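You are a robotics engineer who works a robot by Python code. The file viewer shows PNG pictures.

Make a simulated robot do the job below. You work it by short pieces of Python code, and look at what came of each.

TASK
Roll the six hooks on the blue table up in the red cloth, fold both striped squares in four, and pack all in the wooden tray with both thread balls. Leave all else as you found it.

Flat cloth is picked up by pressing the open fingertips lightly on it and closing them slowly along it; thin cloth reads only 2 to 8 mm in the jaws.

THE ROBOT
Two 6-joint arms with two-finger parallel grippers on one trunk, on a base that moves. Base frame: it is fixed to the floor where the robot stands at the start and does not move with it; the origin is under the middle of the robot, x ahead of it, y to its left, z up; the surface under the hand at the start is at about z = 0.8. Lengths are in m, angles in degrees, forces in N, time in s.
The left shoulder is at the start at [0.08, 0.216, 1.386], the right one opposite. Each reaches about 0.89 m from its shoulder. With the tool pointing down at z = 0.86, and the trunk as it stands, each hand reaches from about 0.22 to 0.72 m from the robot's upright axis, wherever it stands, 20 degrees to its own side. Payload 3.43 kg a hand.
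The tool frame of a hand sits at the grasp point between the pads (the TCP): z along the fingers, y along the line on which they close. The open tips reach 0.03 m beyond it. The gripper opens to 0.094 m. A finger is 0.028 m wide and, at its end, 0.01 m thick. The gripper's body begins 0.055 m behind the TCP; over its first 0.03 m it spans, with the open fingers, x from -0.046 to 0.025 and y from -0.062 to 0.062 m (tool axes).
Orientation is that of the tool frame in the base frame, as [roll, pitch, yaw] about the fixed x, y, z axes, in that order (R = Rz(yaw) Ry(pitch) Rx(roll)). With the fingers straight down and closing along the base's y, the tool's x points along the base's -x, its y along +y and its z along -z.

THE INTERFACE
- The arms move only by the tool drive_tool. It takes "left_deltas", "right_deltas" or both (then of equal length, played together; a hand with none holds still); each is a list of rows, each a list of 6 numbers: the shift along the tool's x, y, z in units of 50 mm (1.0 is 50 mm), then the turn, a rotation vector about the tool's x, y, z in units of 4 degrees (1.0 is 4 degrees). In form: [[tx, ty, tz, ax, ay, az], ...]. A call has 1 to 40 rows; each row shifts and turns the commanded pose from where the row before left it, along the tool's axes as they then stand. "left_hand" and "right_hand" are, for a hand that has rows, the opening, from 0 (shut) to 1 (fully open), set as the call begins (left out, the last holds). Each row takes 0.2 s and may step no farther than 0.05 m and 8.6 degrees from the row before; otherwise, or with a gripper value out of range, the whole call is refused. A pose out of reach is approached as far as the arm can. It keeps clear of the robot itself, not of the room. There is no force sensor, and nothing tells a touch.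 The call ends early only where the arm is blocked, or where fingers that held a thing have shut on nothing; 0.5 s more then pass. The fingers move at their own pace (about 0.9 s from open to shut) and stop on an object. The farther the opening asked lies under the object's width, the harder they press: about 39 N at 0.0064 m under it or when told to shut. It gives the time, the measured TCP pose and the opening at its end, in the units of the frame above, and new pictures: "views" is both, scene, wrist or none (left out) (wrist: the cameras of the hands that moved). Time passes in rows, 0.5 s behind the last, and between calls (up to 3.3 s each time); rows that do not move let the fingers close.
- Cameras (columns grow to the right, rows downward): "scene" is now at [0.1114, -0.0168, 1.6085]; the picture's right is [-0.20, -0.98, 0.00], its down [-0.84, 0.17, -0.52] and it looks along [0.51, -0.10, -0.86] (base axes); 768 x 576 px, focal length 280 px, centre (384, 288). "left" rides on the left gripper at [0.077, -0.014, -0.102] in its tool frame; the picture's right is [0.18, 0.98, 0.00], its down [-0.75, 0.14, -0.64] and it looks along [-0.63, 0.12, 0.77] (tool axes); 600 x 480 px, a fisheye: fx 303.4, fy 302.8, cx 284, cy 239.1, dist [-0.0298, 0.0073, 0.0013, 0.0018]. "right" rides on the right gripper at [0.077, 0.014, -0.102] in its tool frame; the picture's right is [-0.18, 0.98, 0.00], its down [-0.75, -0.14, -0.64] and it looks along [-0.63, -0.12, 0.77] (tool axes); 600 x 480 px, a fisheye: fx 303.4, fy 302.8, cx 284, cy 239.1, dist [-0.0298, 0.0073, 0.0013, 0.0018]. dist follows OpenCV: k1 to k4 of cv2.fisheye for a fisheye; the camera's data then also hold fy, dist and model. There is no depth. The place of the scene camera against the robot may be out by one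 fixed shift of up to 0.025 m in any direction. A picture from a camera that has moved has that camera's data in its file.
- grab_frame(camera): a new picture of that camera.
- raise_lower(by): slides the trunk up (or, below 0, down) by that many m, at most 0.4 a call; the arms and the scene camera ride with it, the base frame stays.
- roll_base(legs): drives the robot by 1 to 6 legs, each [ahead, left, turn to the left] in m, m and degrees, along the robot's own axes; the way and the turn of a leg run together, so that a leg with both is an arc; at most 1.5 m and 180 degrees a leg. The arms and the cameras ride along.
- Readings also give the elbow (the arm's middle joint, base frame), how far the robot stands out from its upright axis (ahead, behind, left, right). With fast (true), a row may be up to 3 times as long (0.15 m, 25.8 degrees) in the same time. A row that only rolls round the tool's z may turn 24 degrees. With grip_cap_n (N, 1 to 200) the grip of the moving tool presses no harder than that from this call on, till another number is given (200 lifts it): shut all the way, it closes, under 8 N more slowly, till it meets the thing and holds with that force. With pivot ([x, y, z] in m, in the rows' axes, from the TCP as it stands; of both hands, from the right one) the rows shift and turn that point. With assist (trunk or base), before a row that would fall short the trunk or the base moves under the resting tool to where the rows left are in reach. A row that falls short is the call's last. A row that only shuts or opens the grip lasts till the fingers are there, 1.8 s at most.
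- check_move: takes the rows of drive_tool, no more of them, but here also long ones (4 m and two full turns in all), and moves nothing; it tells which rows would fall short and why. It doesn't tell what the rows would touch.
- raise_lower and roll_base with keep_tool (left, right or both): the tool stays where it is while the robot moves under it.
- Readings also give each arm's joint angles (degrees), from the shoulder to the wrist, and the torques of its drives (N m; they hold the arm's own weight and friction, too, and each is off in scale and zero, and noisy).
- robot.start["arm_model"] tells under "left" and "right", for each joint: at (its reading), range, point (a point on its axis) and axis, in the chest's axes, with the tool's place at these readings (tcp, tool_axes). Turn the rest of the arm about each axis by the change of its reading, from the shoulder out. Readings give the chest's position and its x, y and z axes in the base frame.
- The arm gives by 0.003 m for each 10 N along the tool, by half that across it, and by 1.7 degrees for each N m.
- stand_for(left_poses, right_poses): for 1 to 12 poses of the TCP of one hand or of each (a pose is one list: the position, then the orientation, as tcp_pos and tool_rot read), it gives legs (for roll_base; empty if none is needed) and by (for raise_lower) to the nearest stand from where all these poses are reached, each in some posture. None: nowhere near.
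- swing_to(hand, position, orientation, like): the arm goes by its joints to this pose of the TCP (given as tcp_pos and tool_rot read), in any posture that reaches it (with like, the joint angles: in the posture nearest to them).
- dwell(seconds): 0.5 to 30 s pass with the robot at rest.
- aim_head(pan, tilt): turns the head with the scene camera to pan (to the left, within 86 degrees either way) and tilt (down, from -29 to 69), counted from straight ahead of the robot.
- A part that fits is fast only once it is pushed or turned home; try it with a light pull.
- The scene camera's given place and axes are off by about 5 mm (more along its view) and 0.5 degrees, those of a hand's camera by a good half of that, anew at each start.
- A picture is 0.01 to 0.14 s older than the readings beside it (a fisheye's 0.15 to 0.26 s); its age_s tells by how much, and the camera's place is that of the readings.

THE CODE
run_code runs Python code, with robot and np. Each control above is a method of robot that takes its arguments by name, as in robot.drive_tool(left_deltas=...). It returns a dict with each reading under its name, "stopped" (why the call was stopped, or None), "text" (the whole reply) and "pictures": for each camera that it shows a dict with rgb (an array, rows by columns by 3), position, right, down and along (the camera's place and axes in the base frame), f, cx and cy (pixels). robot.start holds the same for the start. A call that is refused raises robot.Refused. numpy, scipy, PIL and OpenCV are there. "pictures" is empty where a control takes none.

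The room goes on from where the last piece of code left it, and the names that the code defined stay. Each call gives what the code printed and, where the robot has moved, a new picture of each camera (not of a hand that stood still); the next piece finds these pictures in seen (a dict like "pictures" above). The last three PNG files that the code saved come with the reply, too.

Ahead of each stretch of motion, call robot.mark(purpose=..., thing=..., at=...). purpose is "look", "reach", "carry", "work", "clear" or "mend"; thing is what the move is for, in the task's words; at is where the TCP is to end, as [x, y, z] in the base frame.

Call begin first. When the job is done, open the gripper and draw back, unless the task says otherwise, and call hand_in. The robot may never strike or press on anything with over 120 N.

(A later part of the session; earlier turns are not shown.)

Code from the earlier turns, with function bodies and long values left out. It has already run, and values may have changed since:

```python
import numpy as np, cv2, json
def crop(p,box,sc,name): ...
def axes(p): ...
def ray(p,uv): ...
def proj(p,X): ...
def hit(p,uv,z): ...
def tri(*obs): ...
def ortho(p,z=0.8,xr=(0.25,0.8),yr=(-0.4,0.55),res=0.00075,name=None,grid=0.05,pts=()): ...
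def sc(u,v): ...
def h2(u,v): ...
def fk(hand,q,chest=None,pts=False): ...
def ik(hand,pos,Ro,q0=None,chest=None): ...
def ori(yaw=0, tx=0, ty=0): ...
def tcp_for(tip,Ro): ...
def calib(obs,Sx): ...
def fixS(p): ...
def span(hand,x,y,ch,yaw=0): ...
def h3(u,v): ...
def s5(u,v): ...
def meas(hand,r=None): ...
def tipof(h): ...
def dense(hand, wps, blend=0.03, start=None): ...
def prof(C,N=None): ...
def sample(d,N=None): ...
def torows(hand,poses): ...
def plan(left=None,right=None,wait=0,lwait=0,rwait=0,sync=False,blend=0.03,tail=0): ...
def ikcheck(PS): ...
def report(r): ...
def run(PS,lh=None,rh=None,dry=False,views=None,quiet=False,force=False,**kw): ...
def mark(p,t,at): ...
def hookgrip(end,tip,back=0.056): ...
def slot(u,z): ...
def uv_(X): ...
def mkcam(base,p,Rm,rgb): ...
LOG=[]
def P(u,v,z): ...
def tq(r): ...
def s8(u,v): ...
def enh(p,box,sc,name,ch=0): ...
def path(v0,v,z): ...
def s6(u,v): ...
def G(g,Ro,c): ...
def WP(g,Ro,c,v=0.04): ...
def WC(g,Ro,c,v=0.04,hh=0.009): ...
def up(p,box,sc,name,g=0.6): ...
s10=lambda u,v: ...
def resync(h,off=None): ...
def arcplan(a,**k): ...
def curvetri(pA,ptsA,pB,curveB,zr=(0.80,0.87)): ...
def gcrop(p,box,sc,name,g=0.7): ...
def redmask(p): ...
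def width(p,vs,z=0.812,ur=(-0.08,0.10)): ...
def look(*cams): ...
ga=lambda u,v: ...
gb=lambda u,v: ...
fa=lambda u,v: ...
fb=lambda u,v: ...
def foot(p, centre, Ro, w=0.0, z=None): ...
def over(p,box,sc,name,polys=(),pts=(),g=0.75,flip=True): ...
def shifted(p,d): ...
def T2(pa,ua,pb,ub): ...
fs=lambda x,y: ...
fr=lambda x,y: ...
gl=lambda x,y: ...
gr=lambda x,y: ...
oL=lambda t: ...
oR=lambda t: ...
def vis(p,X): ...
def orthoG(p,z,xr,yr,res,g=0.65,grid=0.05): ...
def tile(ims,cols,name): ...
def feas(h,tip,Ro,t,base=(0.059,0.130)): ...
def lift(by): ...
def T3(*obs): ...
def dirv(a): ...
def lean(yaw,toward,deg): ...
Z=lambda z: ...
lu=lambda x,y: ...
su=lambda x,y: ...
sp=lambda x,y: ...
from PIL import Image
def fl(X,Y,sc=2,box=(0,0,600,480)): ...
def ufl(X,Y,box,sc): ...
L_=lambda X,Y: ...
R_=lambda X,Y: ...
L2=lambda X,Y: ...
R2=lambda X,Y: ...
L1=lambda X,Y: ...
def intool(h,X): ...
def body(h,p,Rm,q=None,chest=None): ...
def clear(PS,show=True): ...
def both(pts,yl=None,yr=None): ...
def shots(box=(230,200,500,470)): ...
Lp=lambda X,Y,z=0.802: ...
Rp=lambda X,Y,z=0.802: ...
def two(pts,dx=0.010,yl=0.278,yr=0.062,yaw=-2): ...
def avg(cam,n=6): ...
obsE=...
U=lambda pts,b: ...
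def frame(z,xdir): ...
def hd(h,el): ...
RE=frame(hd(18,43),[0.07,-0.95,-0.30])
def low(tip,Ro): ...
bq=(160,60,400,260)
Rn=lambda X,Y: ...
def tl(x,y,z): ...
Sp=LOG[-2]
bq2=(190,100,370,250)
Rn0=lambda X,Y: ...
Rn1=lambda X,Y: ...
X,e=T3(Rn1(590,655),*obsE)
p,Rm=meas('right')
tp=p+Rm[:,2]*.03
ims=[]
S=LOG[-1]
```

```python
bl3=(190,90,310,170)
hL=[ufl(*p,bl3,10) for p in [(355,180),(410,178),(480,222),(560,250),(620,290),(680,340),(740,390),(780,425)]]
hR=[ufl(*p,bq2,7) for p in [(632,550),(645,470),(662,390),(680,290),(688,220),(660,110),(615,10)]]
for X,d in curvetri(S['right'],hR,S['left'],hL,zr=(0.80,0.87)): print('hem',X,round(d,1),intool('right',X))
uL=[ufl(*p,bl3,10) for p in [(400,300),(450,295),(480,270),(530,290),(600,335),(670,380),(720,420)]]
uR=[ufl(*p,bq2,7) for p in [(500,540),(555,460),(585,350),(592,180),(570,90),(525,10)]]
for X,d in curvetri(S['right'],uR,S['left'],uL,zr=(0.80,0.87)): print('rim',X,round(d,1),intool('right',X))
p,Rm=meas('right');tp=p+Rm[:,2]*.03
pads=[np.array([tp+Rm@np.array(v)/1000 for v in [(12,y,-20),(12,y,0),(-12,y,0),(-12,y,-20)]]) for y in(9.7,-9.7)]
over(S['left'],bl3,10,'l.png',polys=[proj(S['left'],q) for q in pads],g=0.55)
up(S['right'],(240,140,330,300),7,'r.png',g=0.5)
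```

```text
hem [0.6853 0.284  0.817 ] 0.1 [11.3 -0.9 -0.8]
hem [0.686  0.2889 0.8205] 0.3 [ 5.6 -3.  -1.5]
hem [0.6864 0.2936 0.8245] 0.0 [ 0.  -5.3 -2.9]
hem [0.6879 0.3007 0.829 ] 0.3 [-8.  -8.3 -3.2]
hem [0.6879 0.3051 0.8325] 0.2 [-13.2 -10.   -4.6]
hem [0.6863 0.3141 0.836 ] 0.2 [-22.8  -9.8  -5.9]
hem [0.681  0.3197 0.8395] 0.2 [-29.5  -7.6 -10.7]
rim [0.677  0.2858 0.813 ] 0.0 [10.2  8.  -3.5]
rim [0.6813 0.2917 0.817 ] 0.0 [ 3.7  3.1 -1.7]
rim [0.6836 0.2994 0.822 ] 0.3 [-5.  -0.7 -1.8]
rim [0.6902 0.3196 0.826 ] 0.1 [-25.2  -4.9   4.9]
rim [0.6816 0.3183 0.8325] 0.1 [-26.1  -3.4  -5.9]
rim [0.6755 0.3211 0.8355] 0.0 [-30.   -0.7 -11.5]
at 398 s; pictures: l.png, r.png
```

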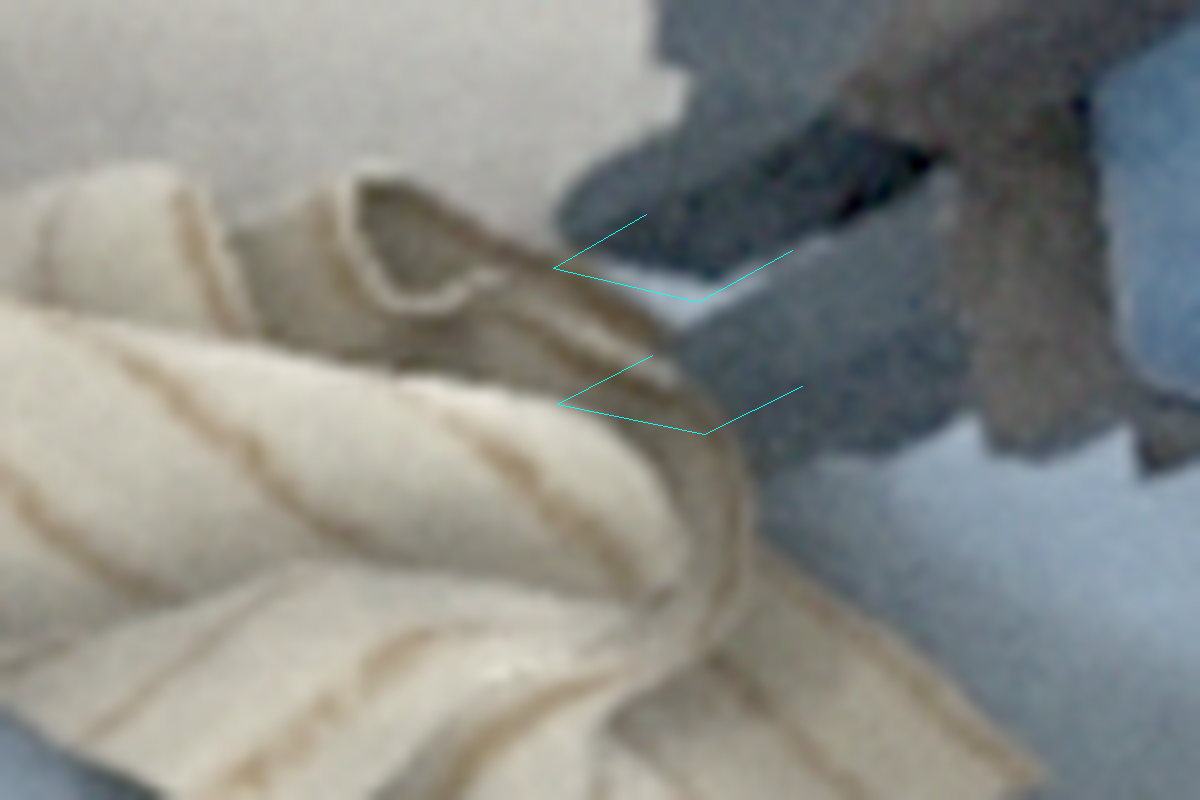

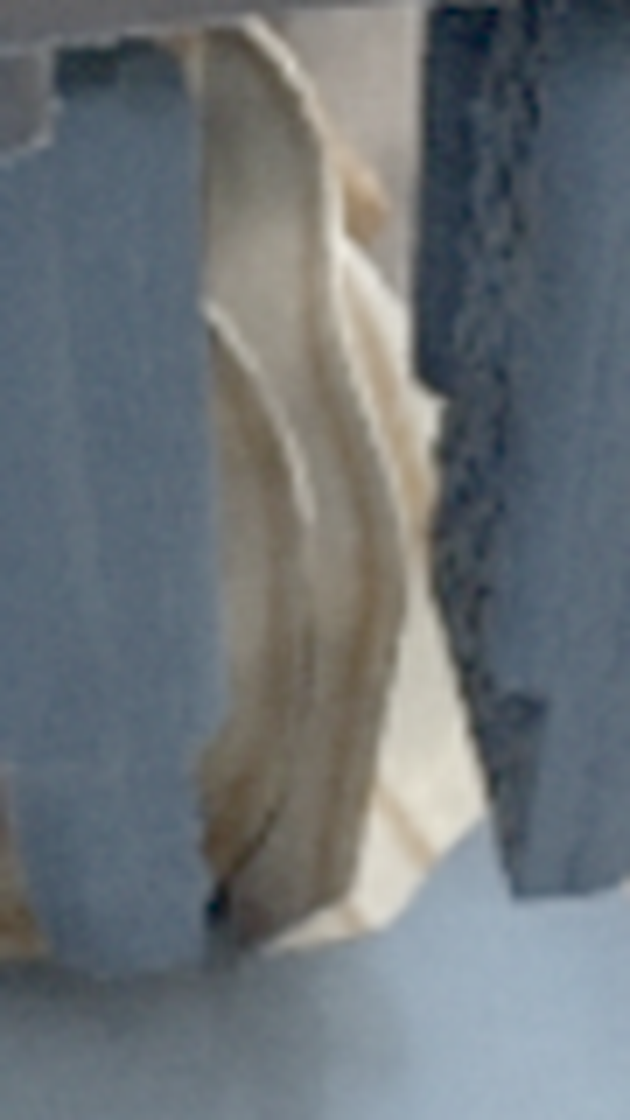

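```python
run(plan(right=[(tl(12,1.0,20),RE,0.008)],tail=1))
look('right','left');S=LOG[-1]; up(S['right'],(190,80,370,230),7,'r.png',g=0.7); up(S['left'],(190,90,310,170),10,'l.png')
```

```text
6 rows
left tip [0.5    0.4209 0.9455] err mm [-0.1  0.7  0.5] deg 0.4 w 0.04 q [34.5, -15.1, 0.0, 123.5, 37.7, -82.9, -55.6]
right tip [0.6658 0.2865 0.8364] err mm [-1.7  0.2 -0. ] deg 0.5 w 0.0193 q [-41.2, 22.9, 0.0, 57.2, -27.2, -38.3, -30.1]
t 398.8 stopped None chest [0.0593, 0.1301, 1.4063]
at 399 s; pictures: scene, right, r.png, l.png
```

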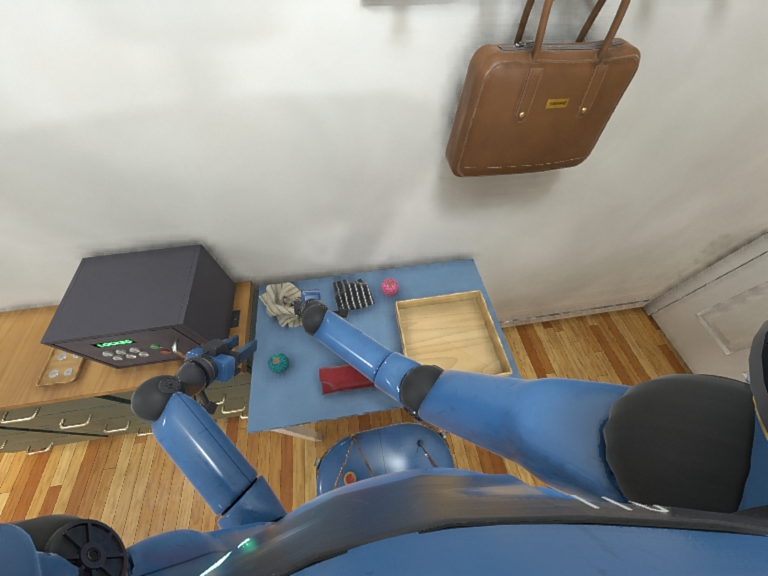

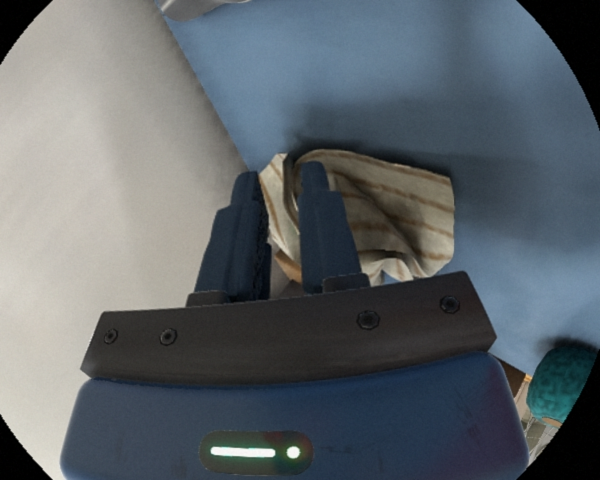

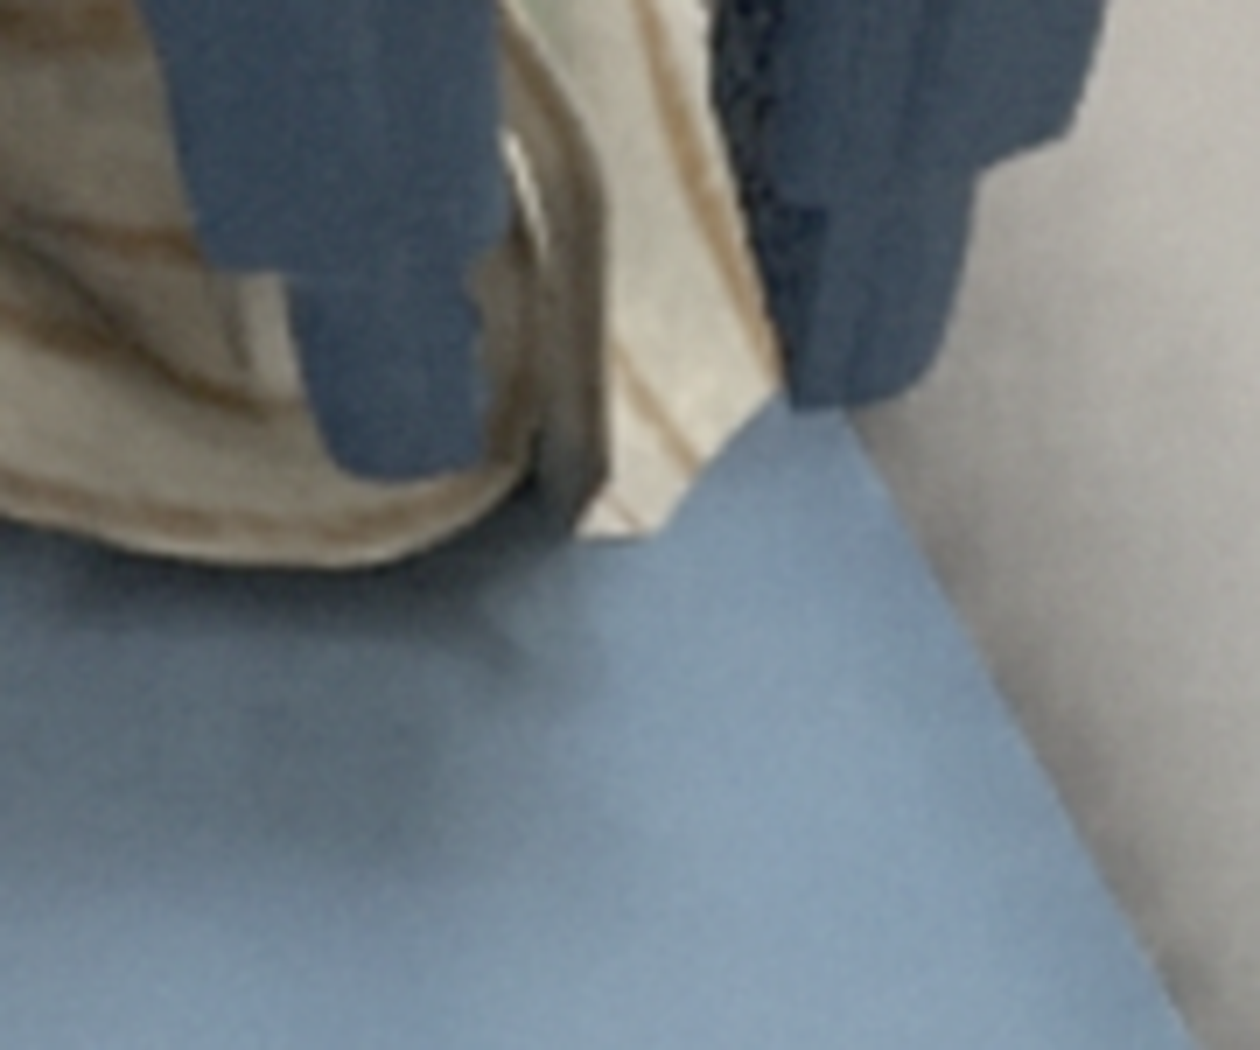

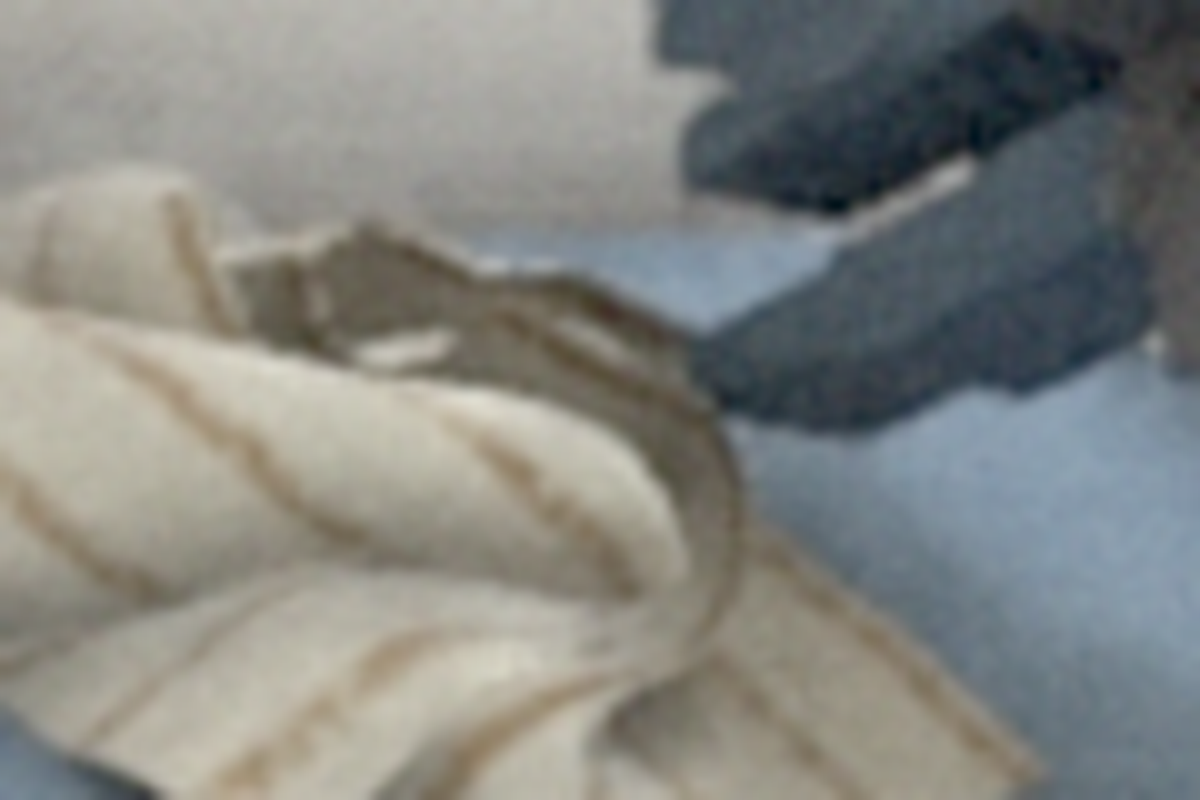

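```python
bq3=(190,80,370,230)
hL=[ufl(*p,bl3,10) for p in [(370,228),(420,245),(480,278),(560,275),(620,298),(690,340),(740,375),(790,410)]]
hR=[ufl(*p,bq3,7) for p in [(610,478),(608,400),(606,300),(604,200),(575,110),(510,10)]]
for X,d in curvetri(S['right'],hR,S['left'],hL,zr=(0.80,0.87)): print('hem',X,round(d,1),intool('right',X))
uL=[ufl(*p,bl3,10) for p in [(470,295),(530,305),(570,325),(630,355),(690,385),(730,420)]]
uR=[ufl(*p,bq3,7) for p in [(470,520),(530,460),(542,380),(543,260),(525,180),(505,130)]]
for X,d in curvetri(S['right'],uR,S['left'],uL,zr=(0.80,0.87)): print('rim',X,round(d,1),intool('right',X))
for el in (55,60,63):
  for h in (10,20,30):
    Rq=frame(hd(h,el),[0.05,-1,-0.12]); print(el,h,round(feas('right',np.array([0.686,0.293,0.81]),Rq,0.02)[1],1))
```

```text
hem [0.6817 0.286  0.82  ] 0.2 [ 5.8 -0.3 22.1]
hem [0.681  0.2915 0.8235] 0.2 [-0.4 -1.4 20.5]
hem [0.6803 0.2987 0.828 ] 0.2 [-8.6 -2.8 18.6]
hem [0.6807 0.3073 0.832 ] 0.0 [-18.   -4.4  18.2]
hem [0.6827 0.3203 0.8325] 0.1 [-30.5  -4.1  22.3]
hem [0.6734 0.3249 0.8365] 0.2 [-36.4   0.5  14.2]
rim [0.6718 0.2846 0.813 ] 1.1 [ 8.6 11.3 19.6]
rim [0.6769 0.2892 0.817 ] 0.1 [ 3.4  5.7 21.5]
rim [0.678  0.2956 0.8205] 0.1 [-3.7  3.5 21.4]
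rim [0.6782 0.3054 0.8255] 0.1 [-14.4   1.5  20.4]
rim [0.6755 0.3108 0.829 ] 0.1 [-20.7   1.9  17.4]
rim [0.6729 0.3139 0.831 ] 0.0 [-24.4   2.9  15. ]
55 10 0.0
55 20 0.0
55 30 0.0
60 10 0.7
60 20 0.0
60 30 0.0
63 10 4.5
63 20 0.0
63 30 0.0
at 399 s; pictures: none, as the robot has not moved
```

```python
RQ=frame(hd(15,60),[0.05,-1,0]);print(RQ)
gap=0.015
def ctr(edge,g=gap): return np.array(edge)-RQ[:,1]*g/2+[0.0016,-0.0007,-0.0005]
mark('reach','beige striped square',ctr([0.678,0.294,0.808]))
run(plan(right=[(ctr([0.670,0.291,0.840]),frame(hd(16,52),[0.05,-1,-0.1]),0.01),(ctr([0.678,0.294,0.832]),RQ,0.008)],tail=1,blend=0.006),rh=gap)
look('right','left');S=LOG[-1]; up(S['right'],(190,80,370,230),7,'r.png',g=0.7); up(S['left'],(190,90,310,170),10,'l.png')
```

```text
[[ 0.1013 -0.8698  0.483 ]
 [-0.9906 -0.0435  0.1294]
 [-0.0916 -0.4915 -0.866 ]]
5 rows
left tip [0.5002 0.421  0.9453] err mm [0.1 0.8 0.3] deg 0.4 w 0.04 q [34.5, -15.1, 0.0, 123.5, 37.7, -82.9, -55.6]
right tip [0.6847 0.2949 0.8354] err mm [-1.4  1.3  0.2] deg 0.3 w 0.0151 q [-39.0, 38.2, 0.0, 39.1, -15.2, -50.4, -48.8]
t 400.0 stopped None chest [0.0596, 0.1304, 1.4062]
at 400 s; pictures: scene, right, r.png, l.png
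```

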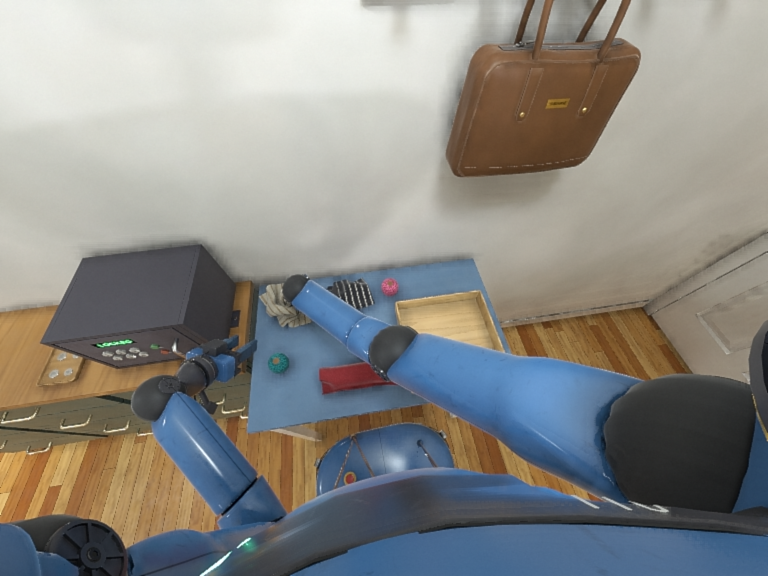

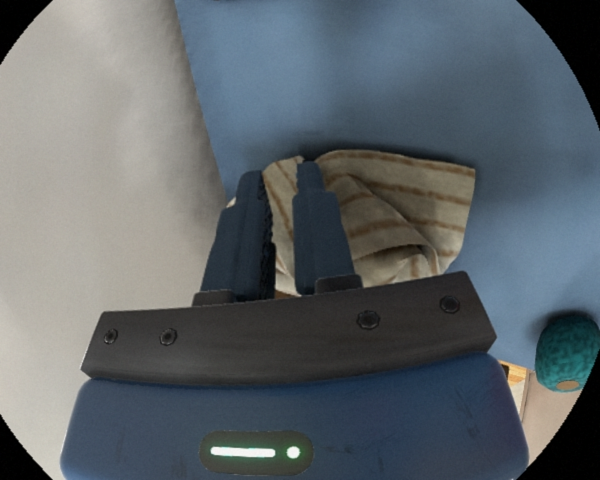

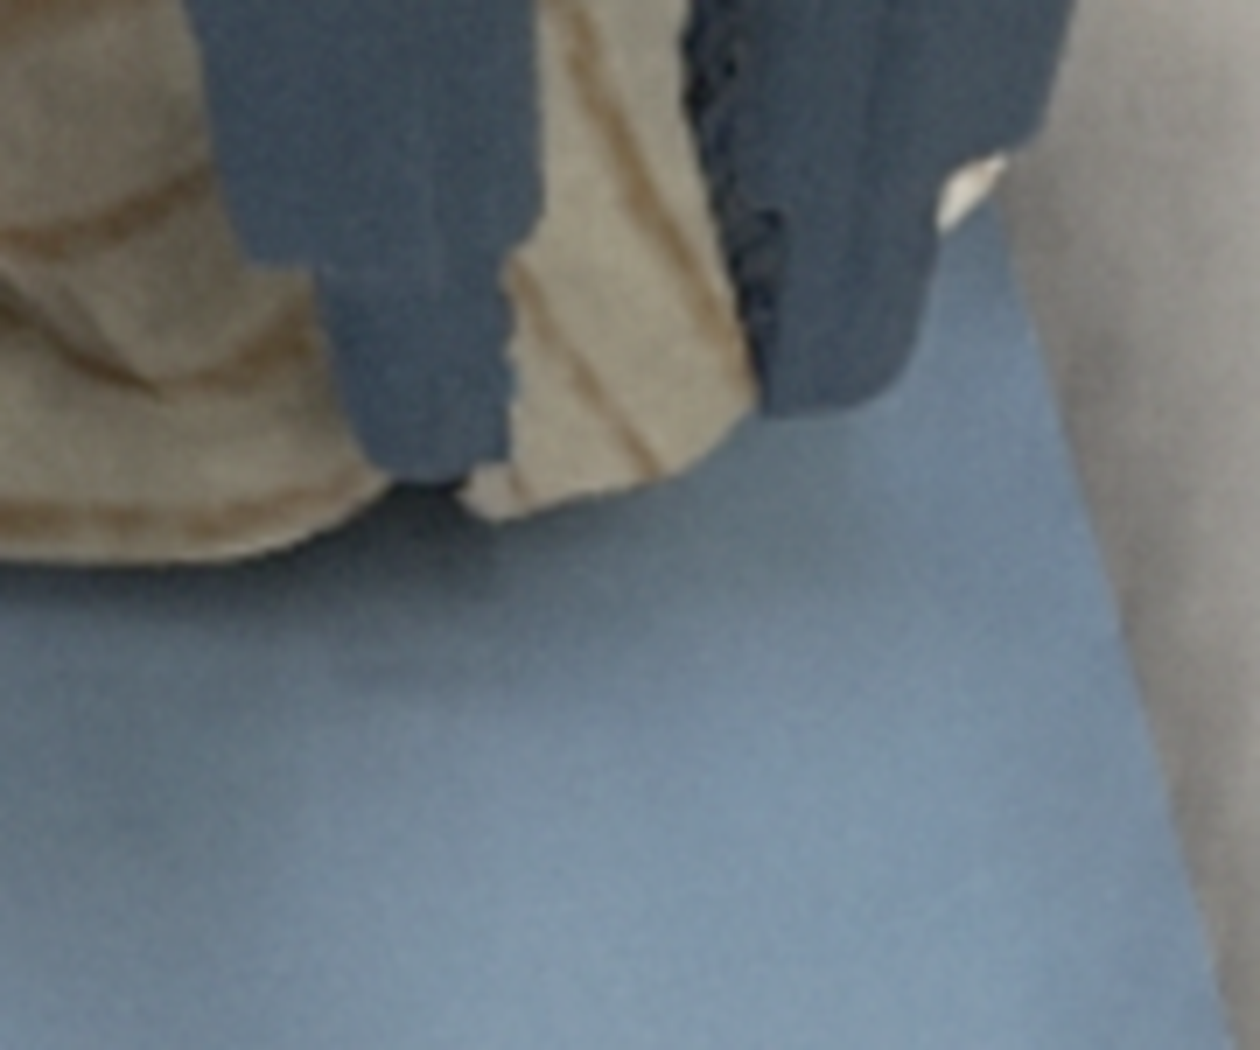

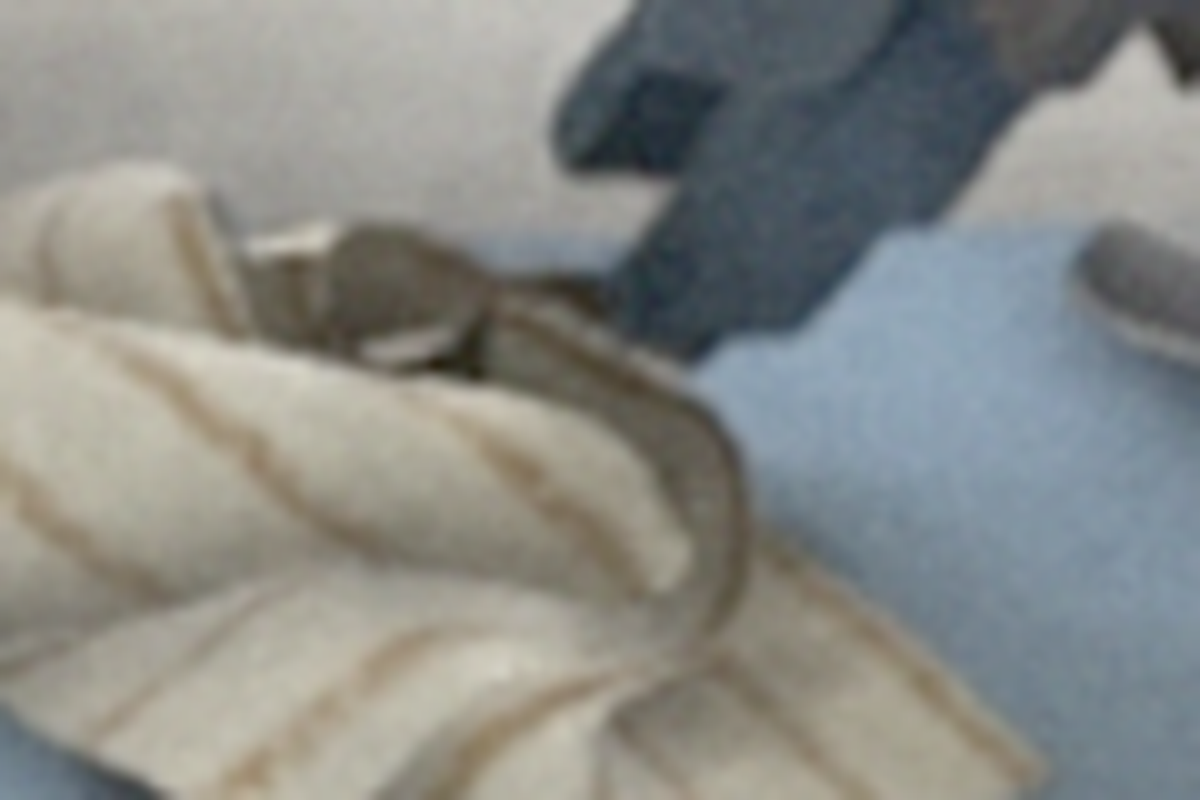

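```python
run(plan(right=[(ctr([0.6765,0.2935,0.829]),RQ,0.004),(ctr([0.6765,0.2935,0.809]),RQ,0.006)],tail=1,blend=0.002))
look('right','left');S=LOG[-1]; up(S['right'],(190,80,370,230),7,'r.png',g=0.6); up(S['left'],(190,90,310,170),10,'l.png')
```

```text
7 rows
left tip [0.5002 0.421  0.9454] err mm [0.1 0.8 0.4] deg 0.4 w 0.04 q [34.5, -15.1, 0.0, 123.5, 37.7, -82.9, -55.6]
right tip [0.6829 0.2941 0.8128] err mm [-1.8  0.9  0.5] deg 0.3 w 0.0151 q [-39.1, 41.2, 0.0, 29.1, -17.2, -43.6, -45.9]
t 401.5 stopped None chest [0.0595, 0.1303, 1.4063]
at 402 s; pictures: scene, right, r.png, l.png
```

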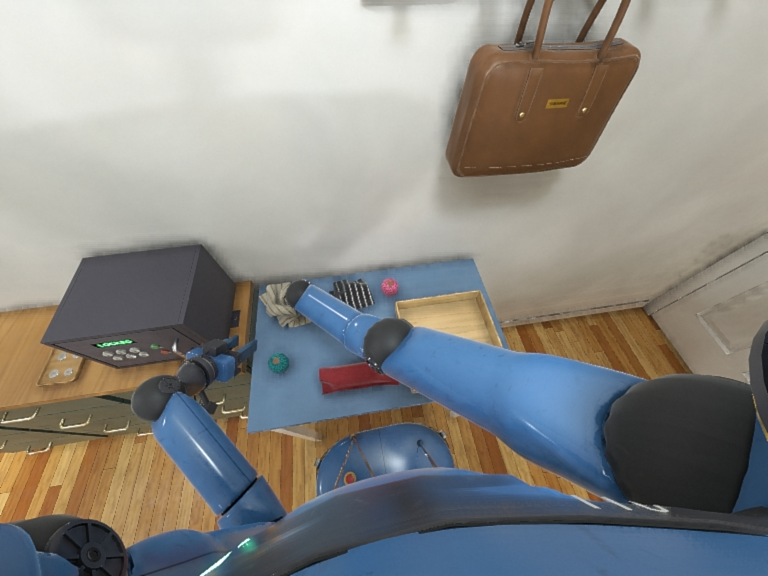

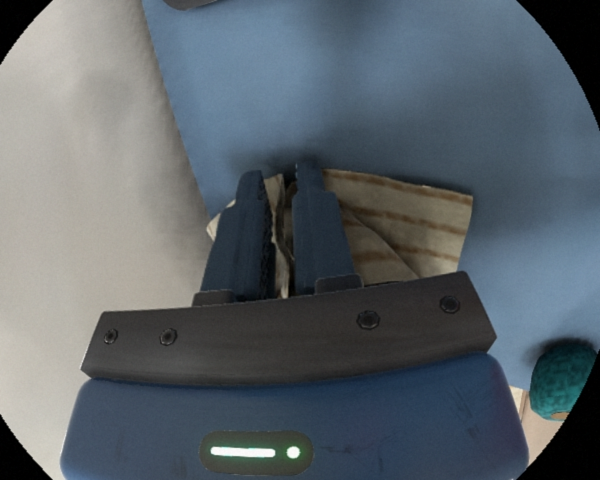

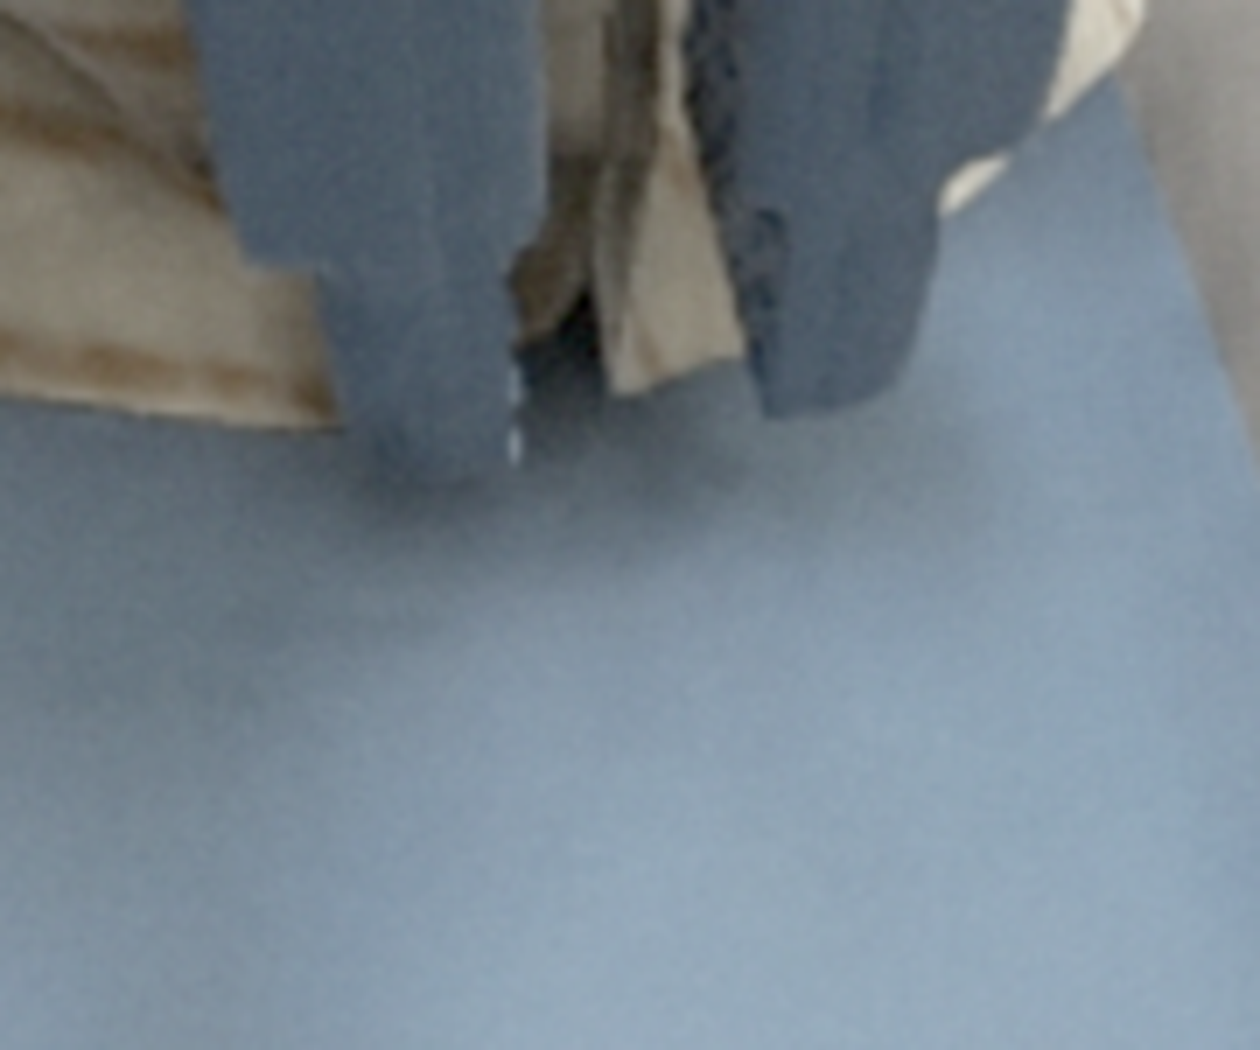

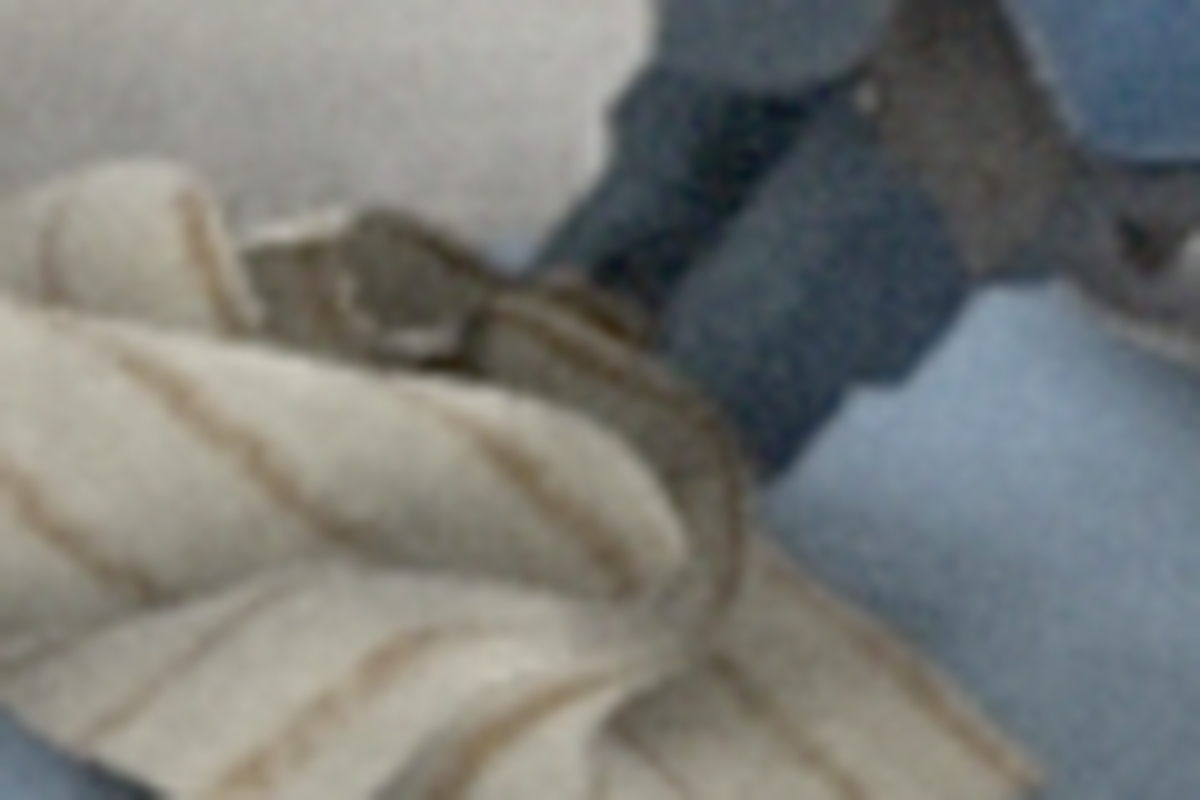

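```python
hL=[ufl(*p,bl3,10) for p in [(380,210),(440,238),(500,275),(560,272),(610,295),(655,328),(720,375),(790,425)]]
hR=[ufl(*p,bq3,7) for p in [(620,393),(625,300),(640,210),(660,130),(665,20)]]
for X,d in curvetri(S['right'],hR,S['left'],hL,zr=(0.80,0.87)): print('hem',X,round(d,1),intool('right',X))
uR=[ufl(*p,bq3,7) for p in [(520,348),(570,310),(590,240),(600,160),(605,20)]]
for uv in uR: print([intool('right',hit(S['right'],uv,z)) for z in (0.808,0.815,0.822)])
up(S['right'],(250,150,320,300),8,'r.png',g=0.45)
```

```text
hem [0.6816 0.2817 0.8155] 0.0 [11.9  0.3 -4.6]
hem [0.681 0.287 0.819] 0.2 [ 6.2 -1.1 -7.2]
hem [0.6808 0.2918 0.823 ] 0.2 [  1.1  -3.1 -10.1]
hem [0.6816 0.2969 0.826 ] 0.1 [ -4.2  -5.6 -11.7]
hem [0.6806 0.3032 0.8305] 0.2 [-10.9  -7.2 -15.2]
[array([3.8, 6. , 1.7]), array([ 8.6,  6.5, -7.2]), array([ 13.5,   7.1, -16.2])]
[array([-0.4,  1.6,  4.6]), array([ 4.8,  2.4, -4.5]), array([  9.9,   3.3, -13.6])]
[array([-7.6, -1.2,  7. ]), array([-2. , -0.2, -2.2]), array([  3.7,   0.8, -11.5])]
[array([-16.3,  -3.7,   9.4]), array([-10.1,  -2.5,  -0.1]), array([-3.9, -1.3, -9.5])]
[array([-33.2,  -7.3,  13.3]), array([-25.8,  -5.9,   3.6]), array([-18.5,  -4.4,  -6.1])]
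at 402 s; pictures: r.png
```

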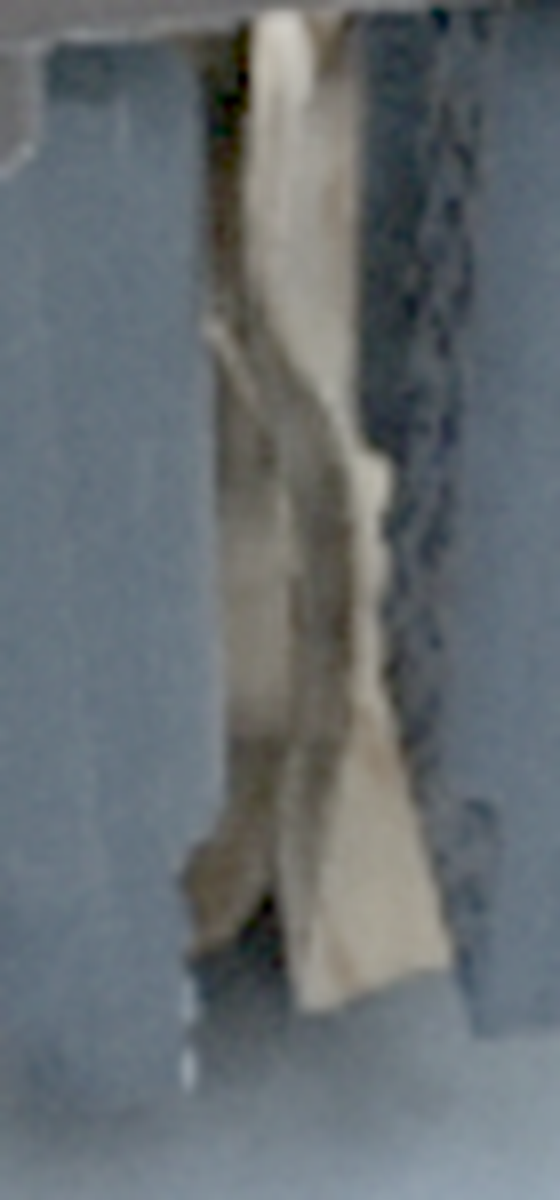

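```python
mark('work','beige striped square',ctr([0.6775,0.2935,0.8068],0.002))
run(plan(right=[(ctr([0.6775,0.2935,0.8068]),RQ,0.003),(ctr([0.678,0.2935,0.8068],0.003),RQ,0.0018)],tail=2,blend=0.001),rh=0,grip_cap_n=18)
look('right','left');S=LOG[-1]; up(S['right'],(190,80,370,230),7,'r.png',g=0.6); up(S['left'],(190,90,310,170),10,'l.png')
```

```text
7 rows
left tip [0.5001 0.4209 0.9455] err mm [0.  0.7 0.5] deg 0.4 w 0.04 q [34.5, -15.1, 0.0, 123.5, 37.7, -82.9, -55.6]
right tip [0.6793 0.2939 0.808 ] err mm [-1.7  1.   0.9] deg 0.3 w 0.0022 q [-39.3, 41.0, 0.0, 28.6, -17.7, -42.9, -45.2]
t 403.1 stopped None chest [0.0594, 0.1302, 1.4063]
at 403 s; pictures: scene, right, r.png, l.png
```

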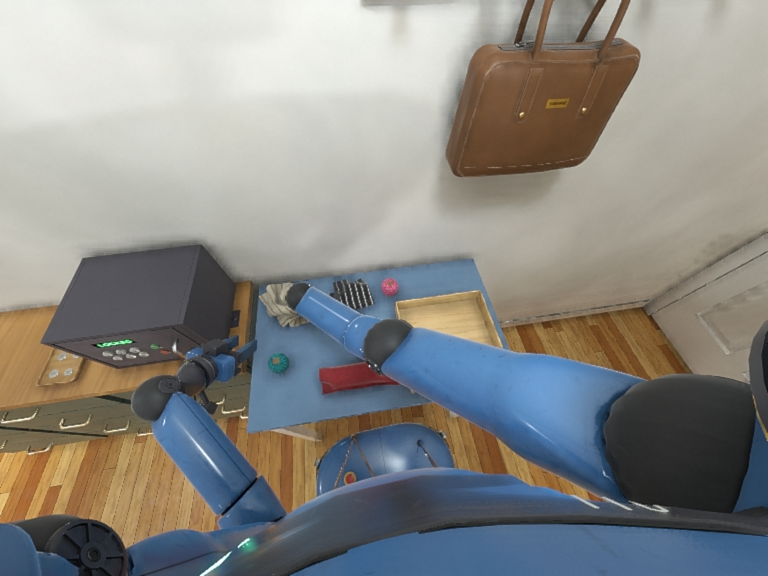

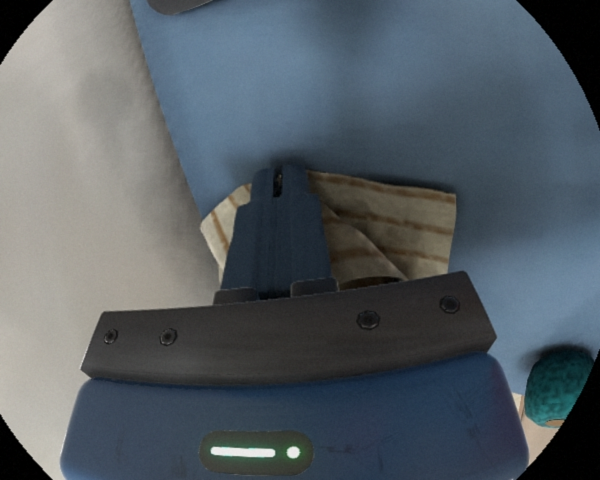

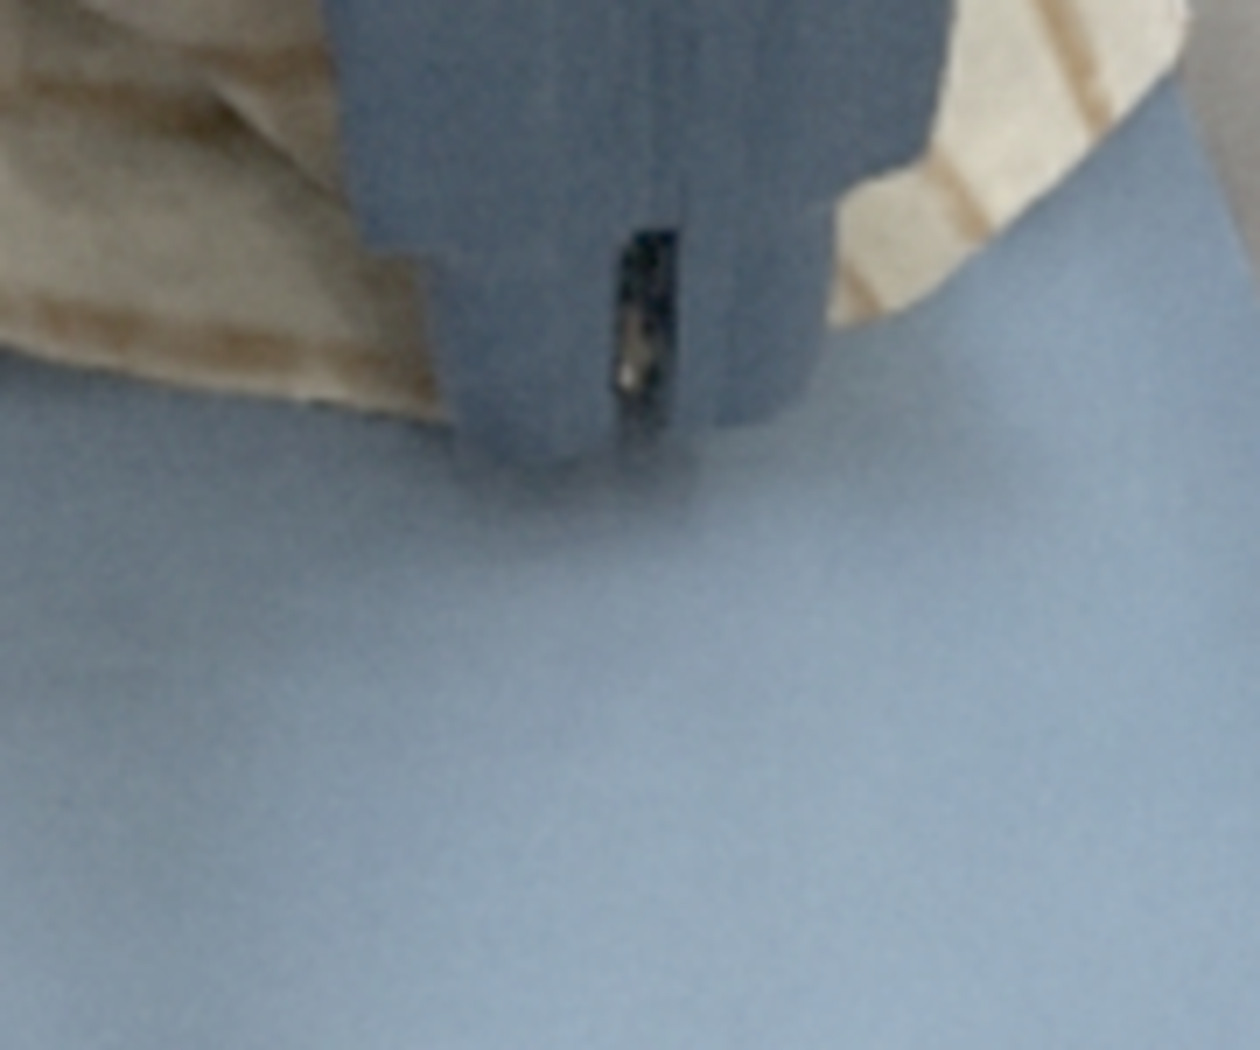

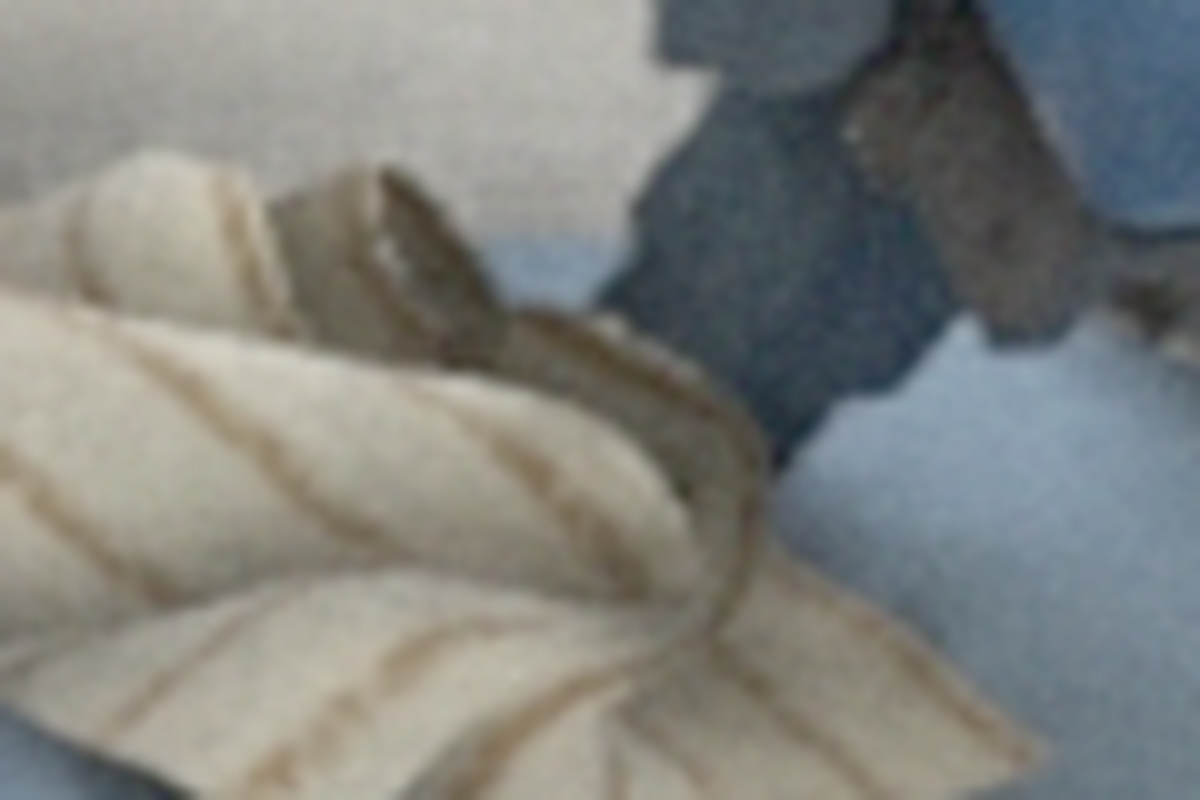

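```python
mark('work','beige striped square',[0.575,0.25,1.09])
PS=plan(right=[([0.665,0.292,0.87],frame(hd(15,63),[0.05,-1,0]),0.015),([0.578,0.255,0.988],ori(60,-5,-1),0.025)],blend=0.04)
print(clear(PS,False))
run(PS)
S=shots(); up(S['left'],(0,0,600,480),2,'l.png'); up(S['right'],(0,0,600,480),2,'r.png')
```

```text
(5, np.float64(0.104), 'finger', 'body', np.float64(0.211))
12 rows
left tip [0.5    0.4208 0.9455] err mm [-0.1  0.6  0.5] deg 0.4 w 0.04 q [34.5, -15.1, 0.0, 123.5, 37.7, -82.9, -55.6]
right tip [0.5756 0.2552 0.9885] err mm [-2.5  0.1  0.5] deg 0.4 w 0.0022 q [-39.0, 33.3, 0.0, 81.4, -2.5, -109.9, -22.2]
t 405.9 stopped None chest [0.0593, 0.13, 1.4062]
at 406 s; pictures: scene, right, s.png, l.png, r.png
```

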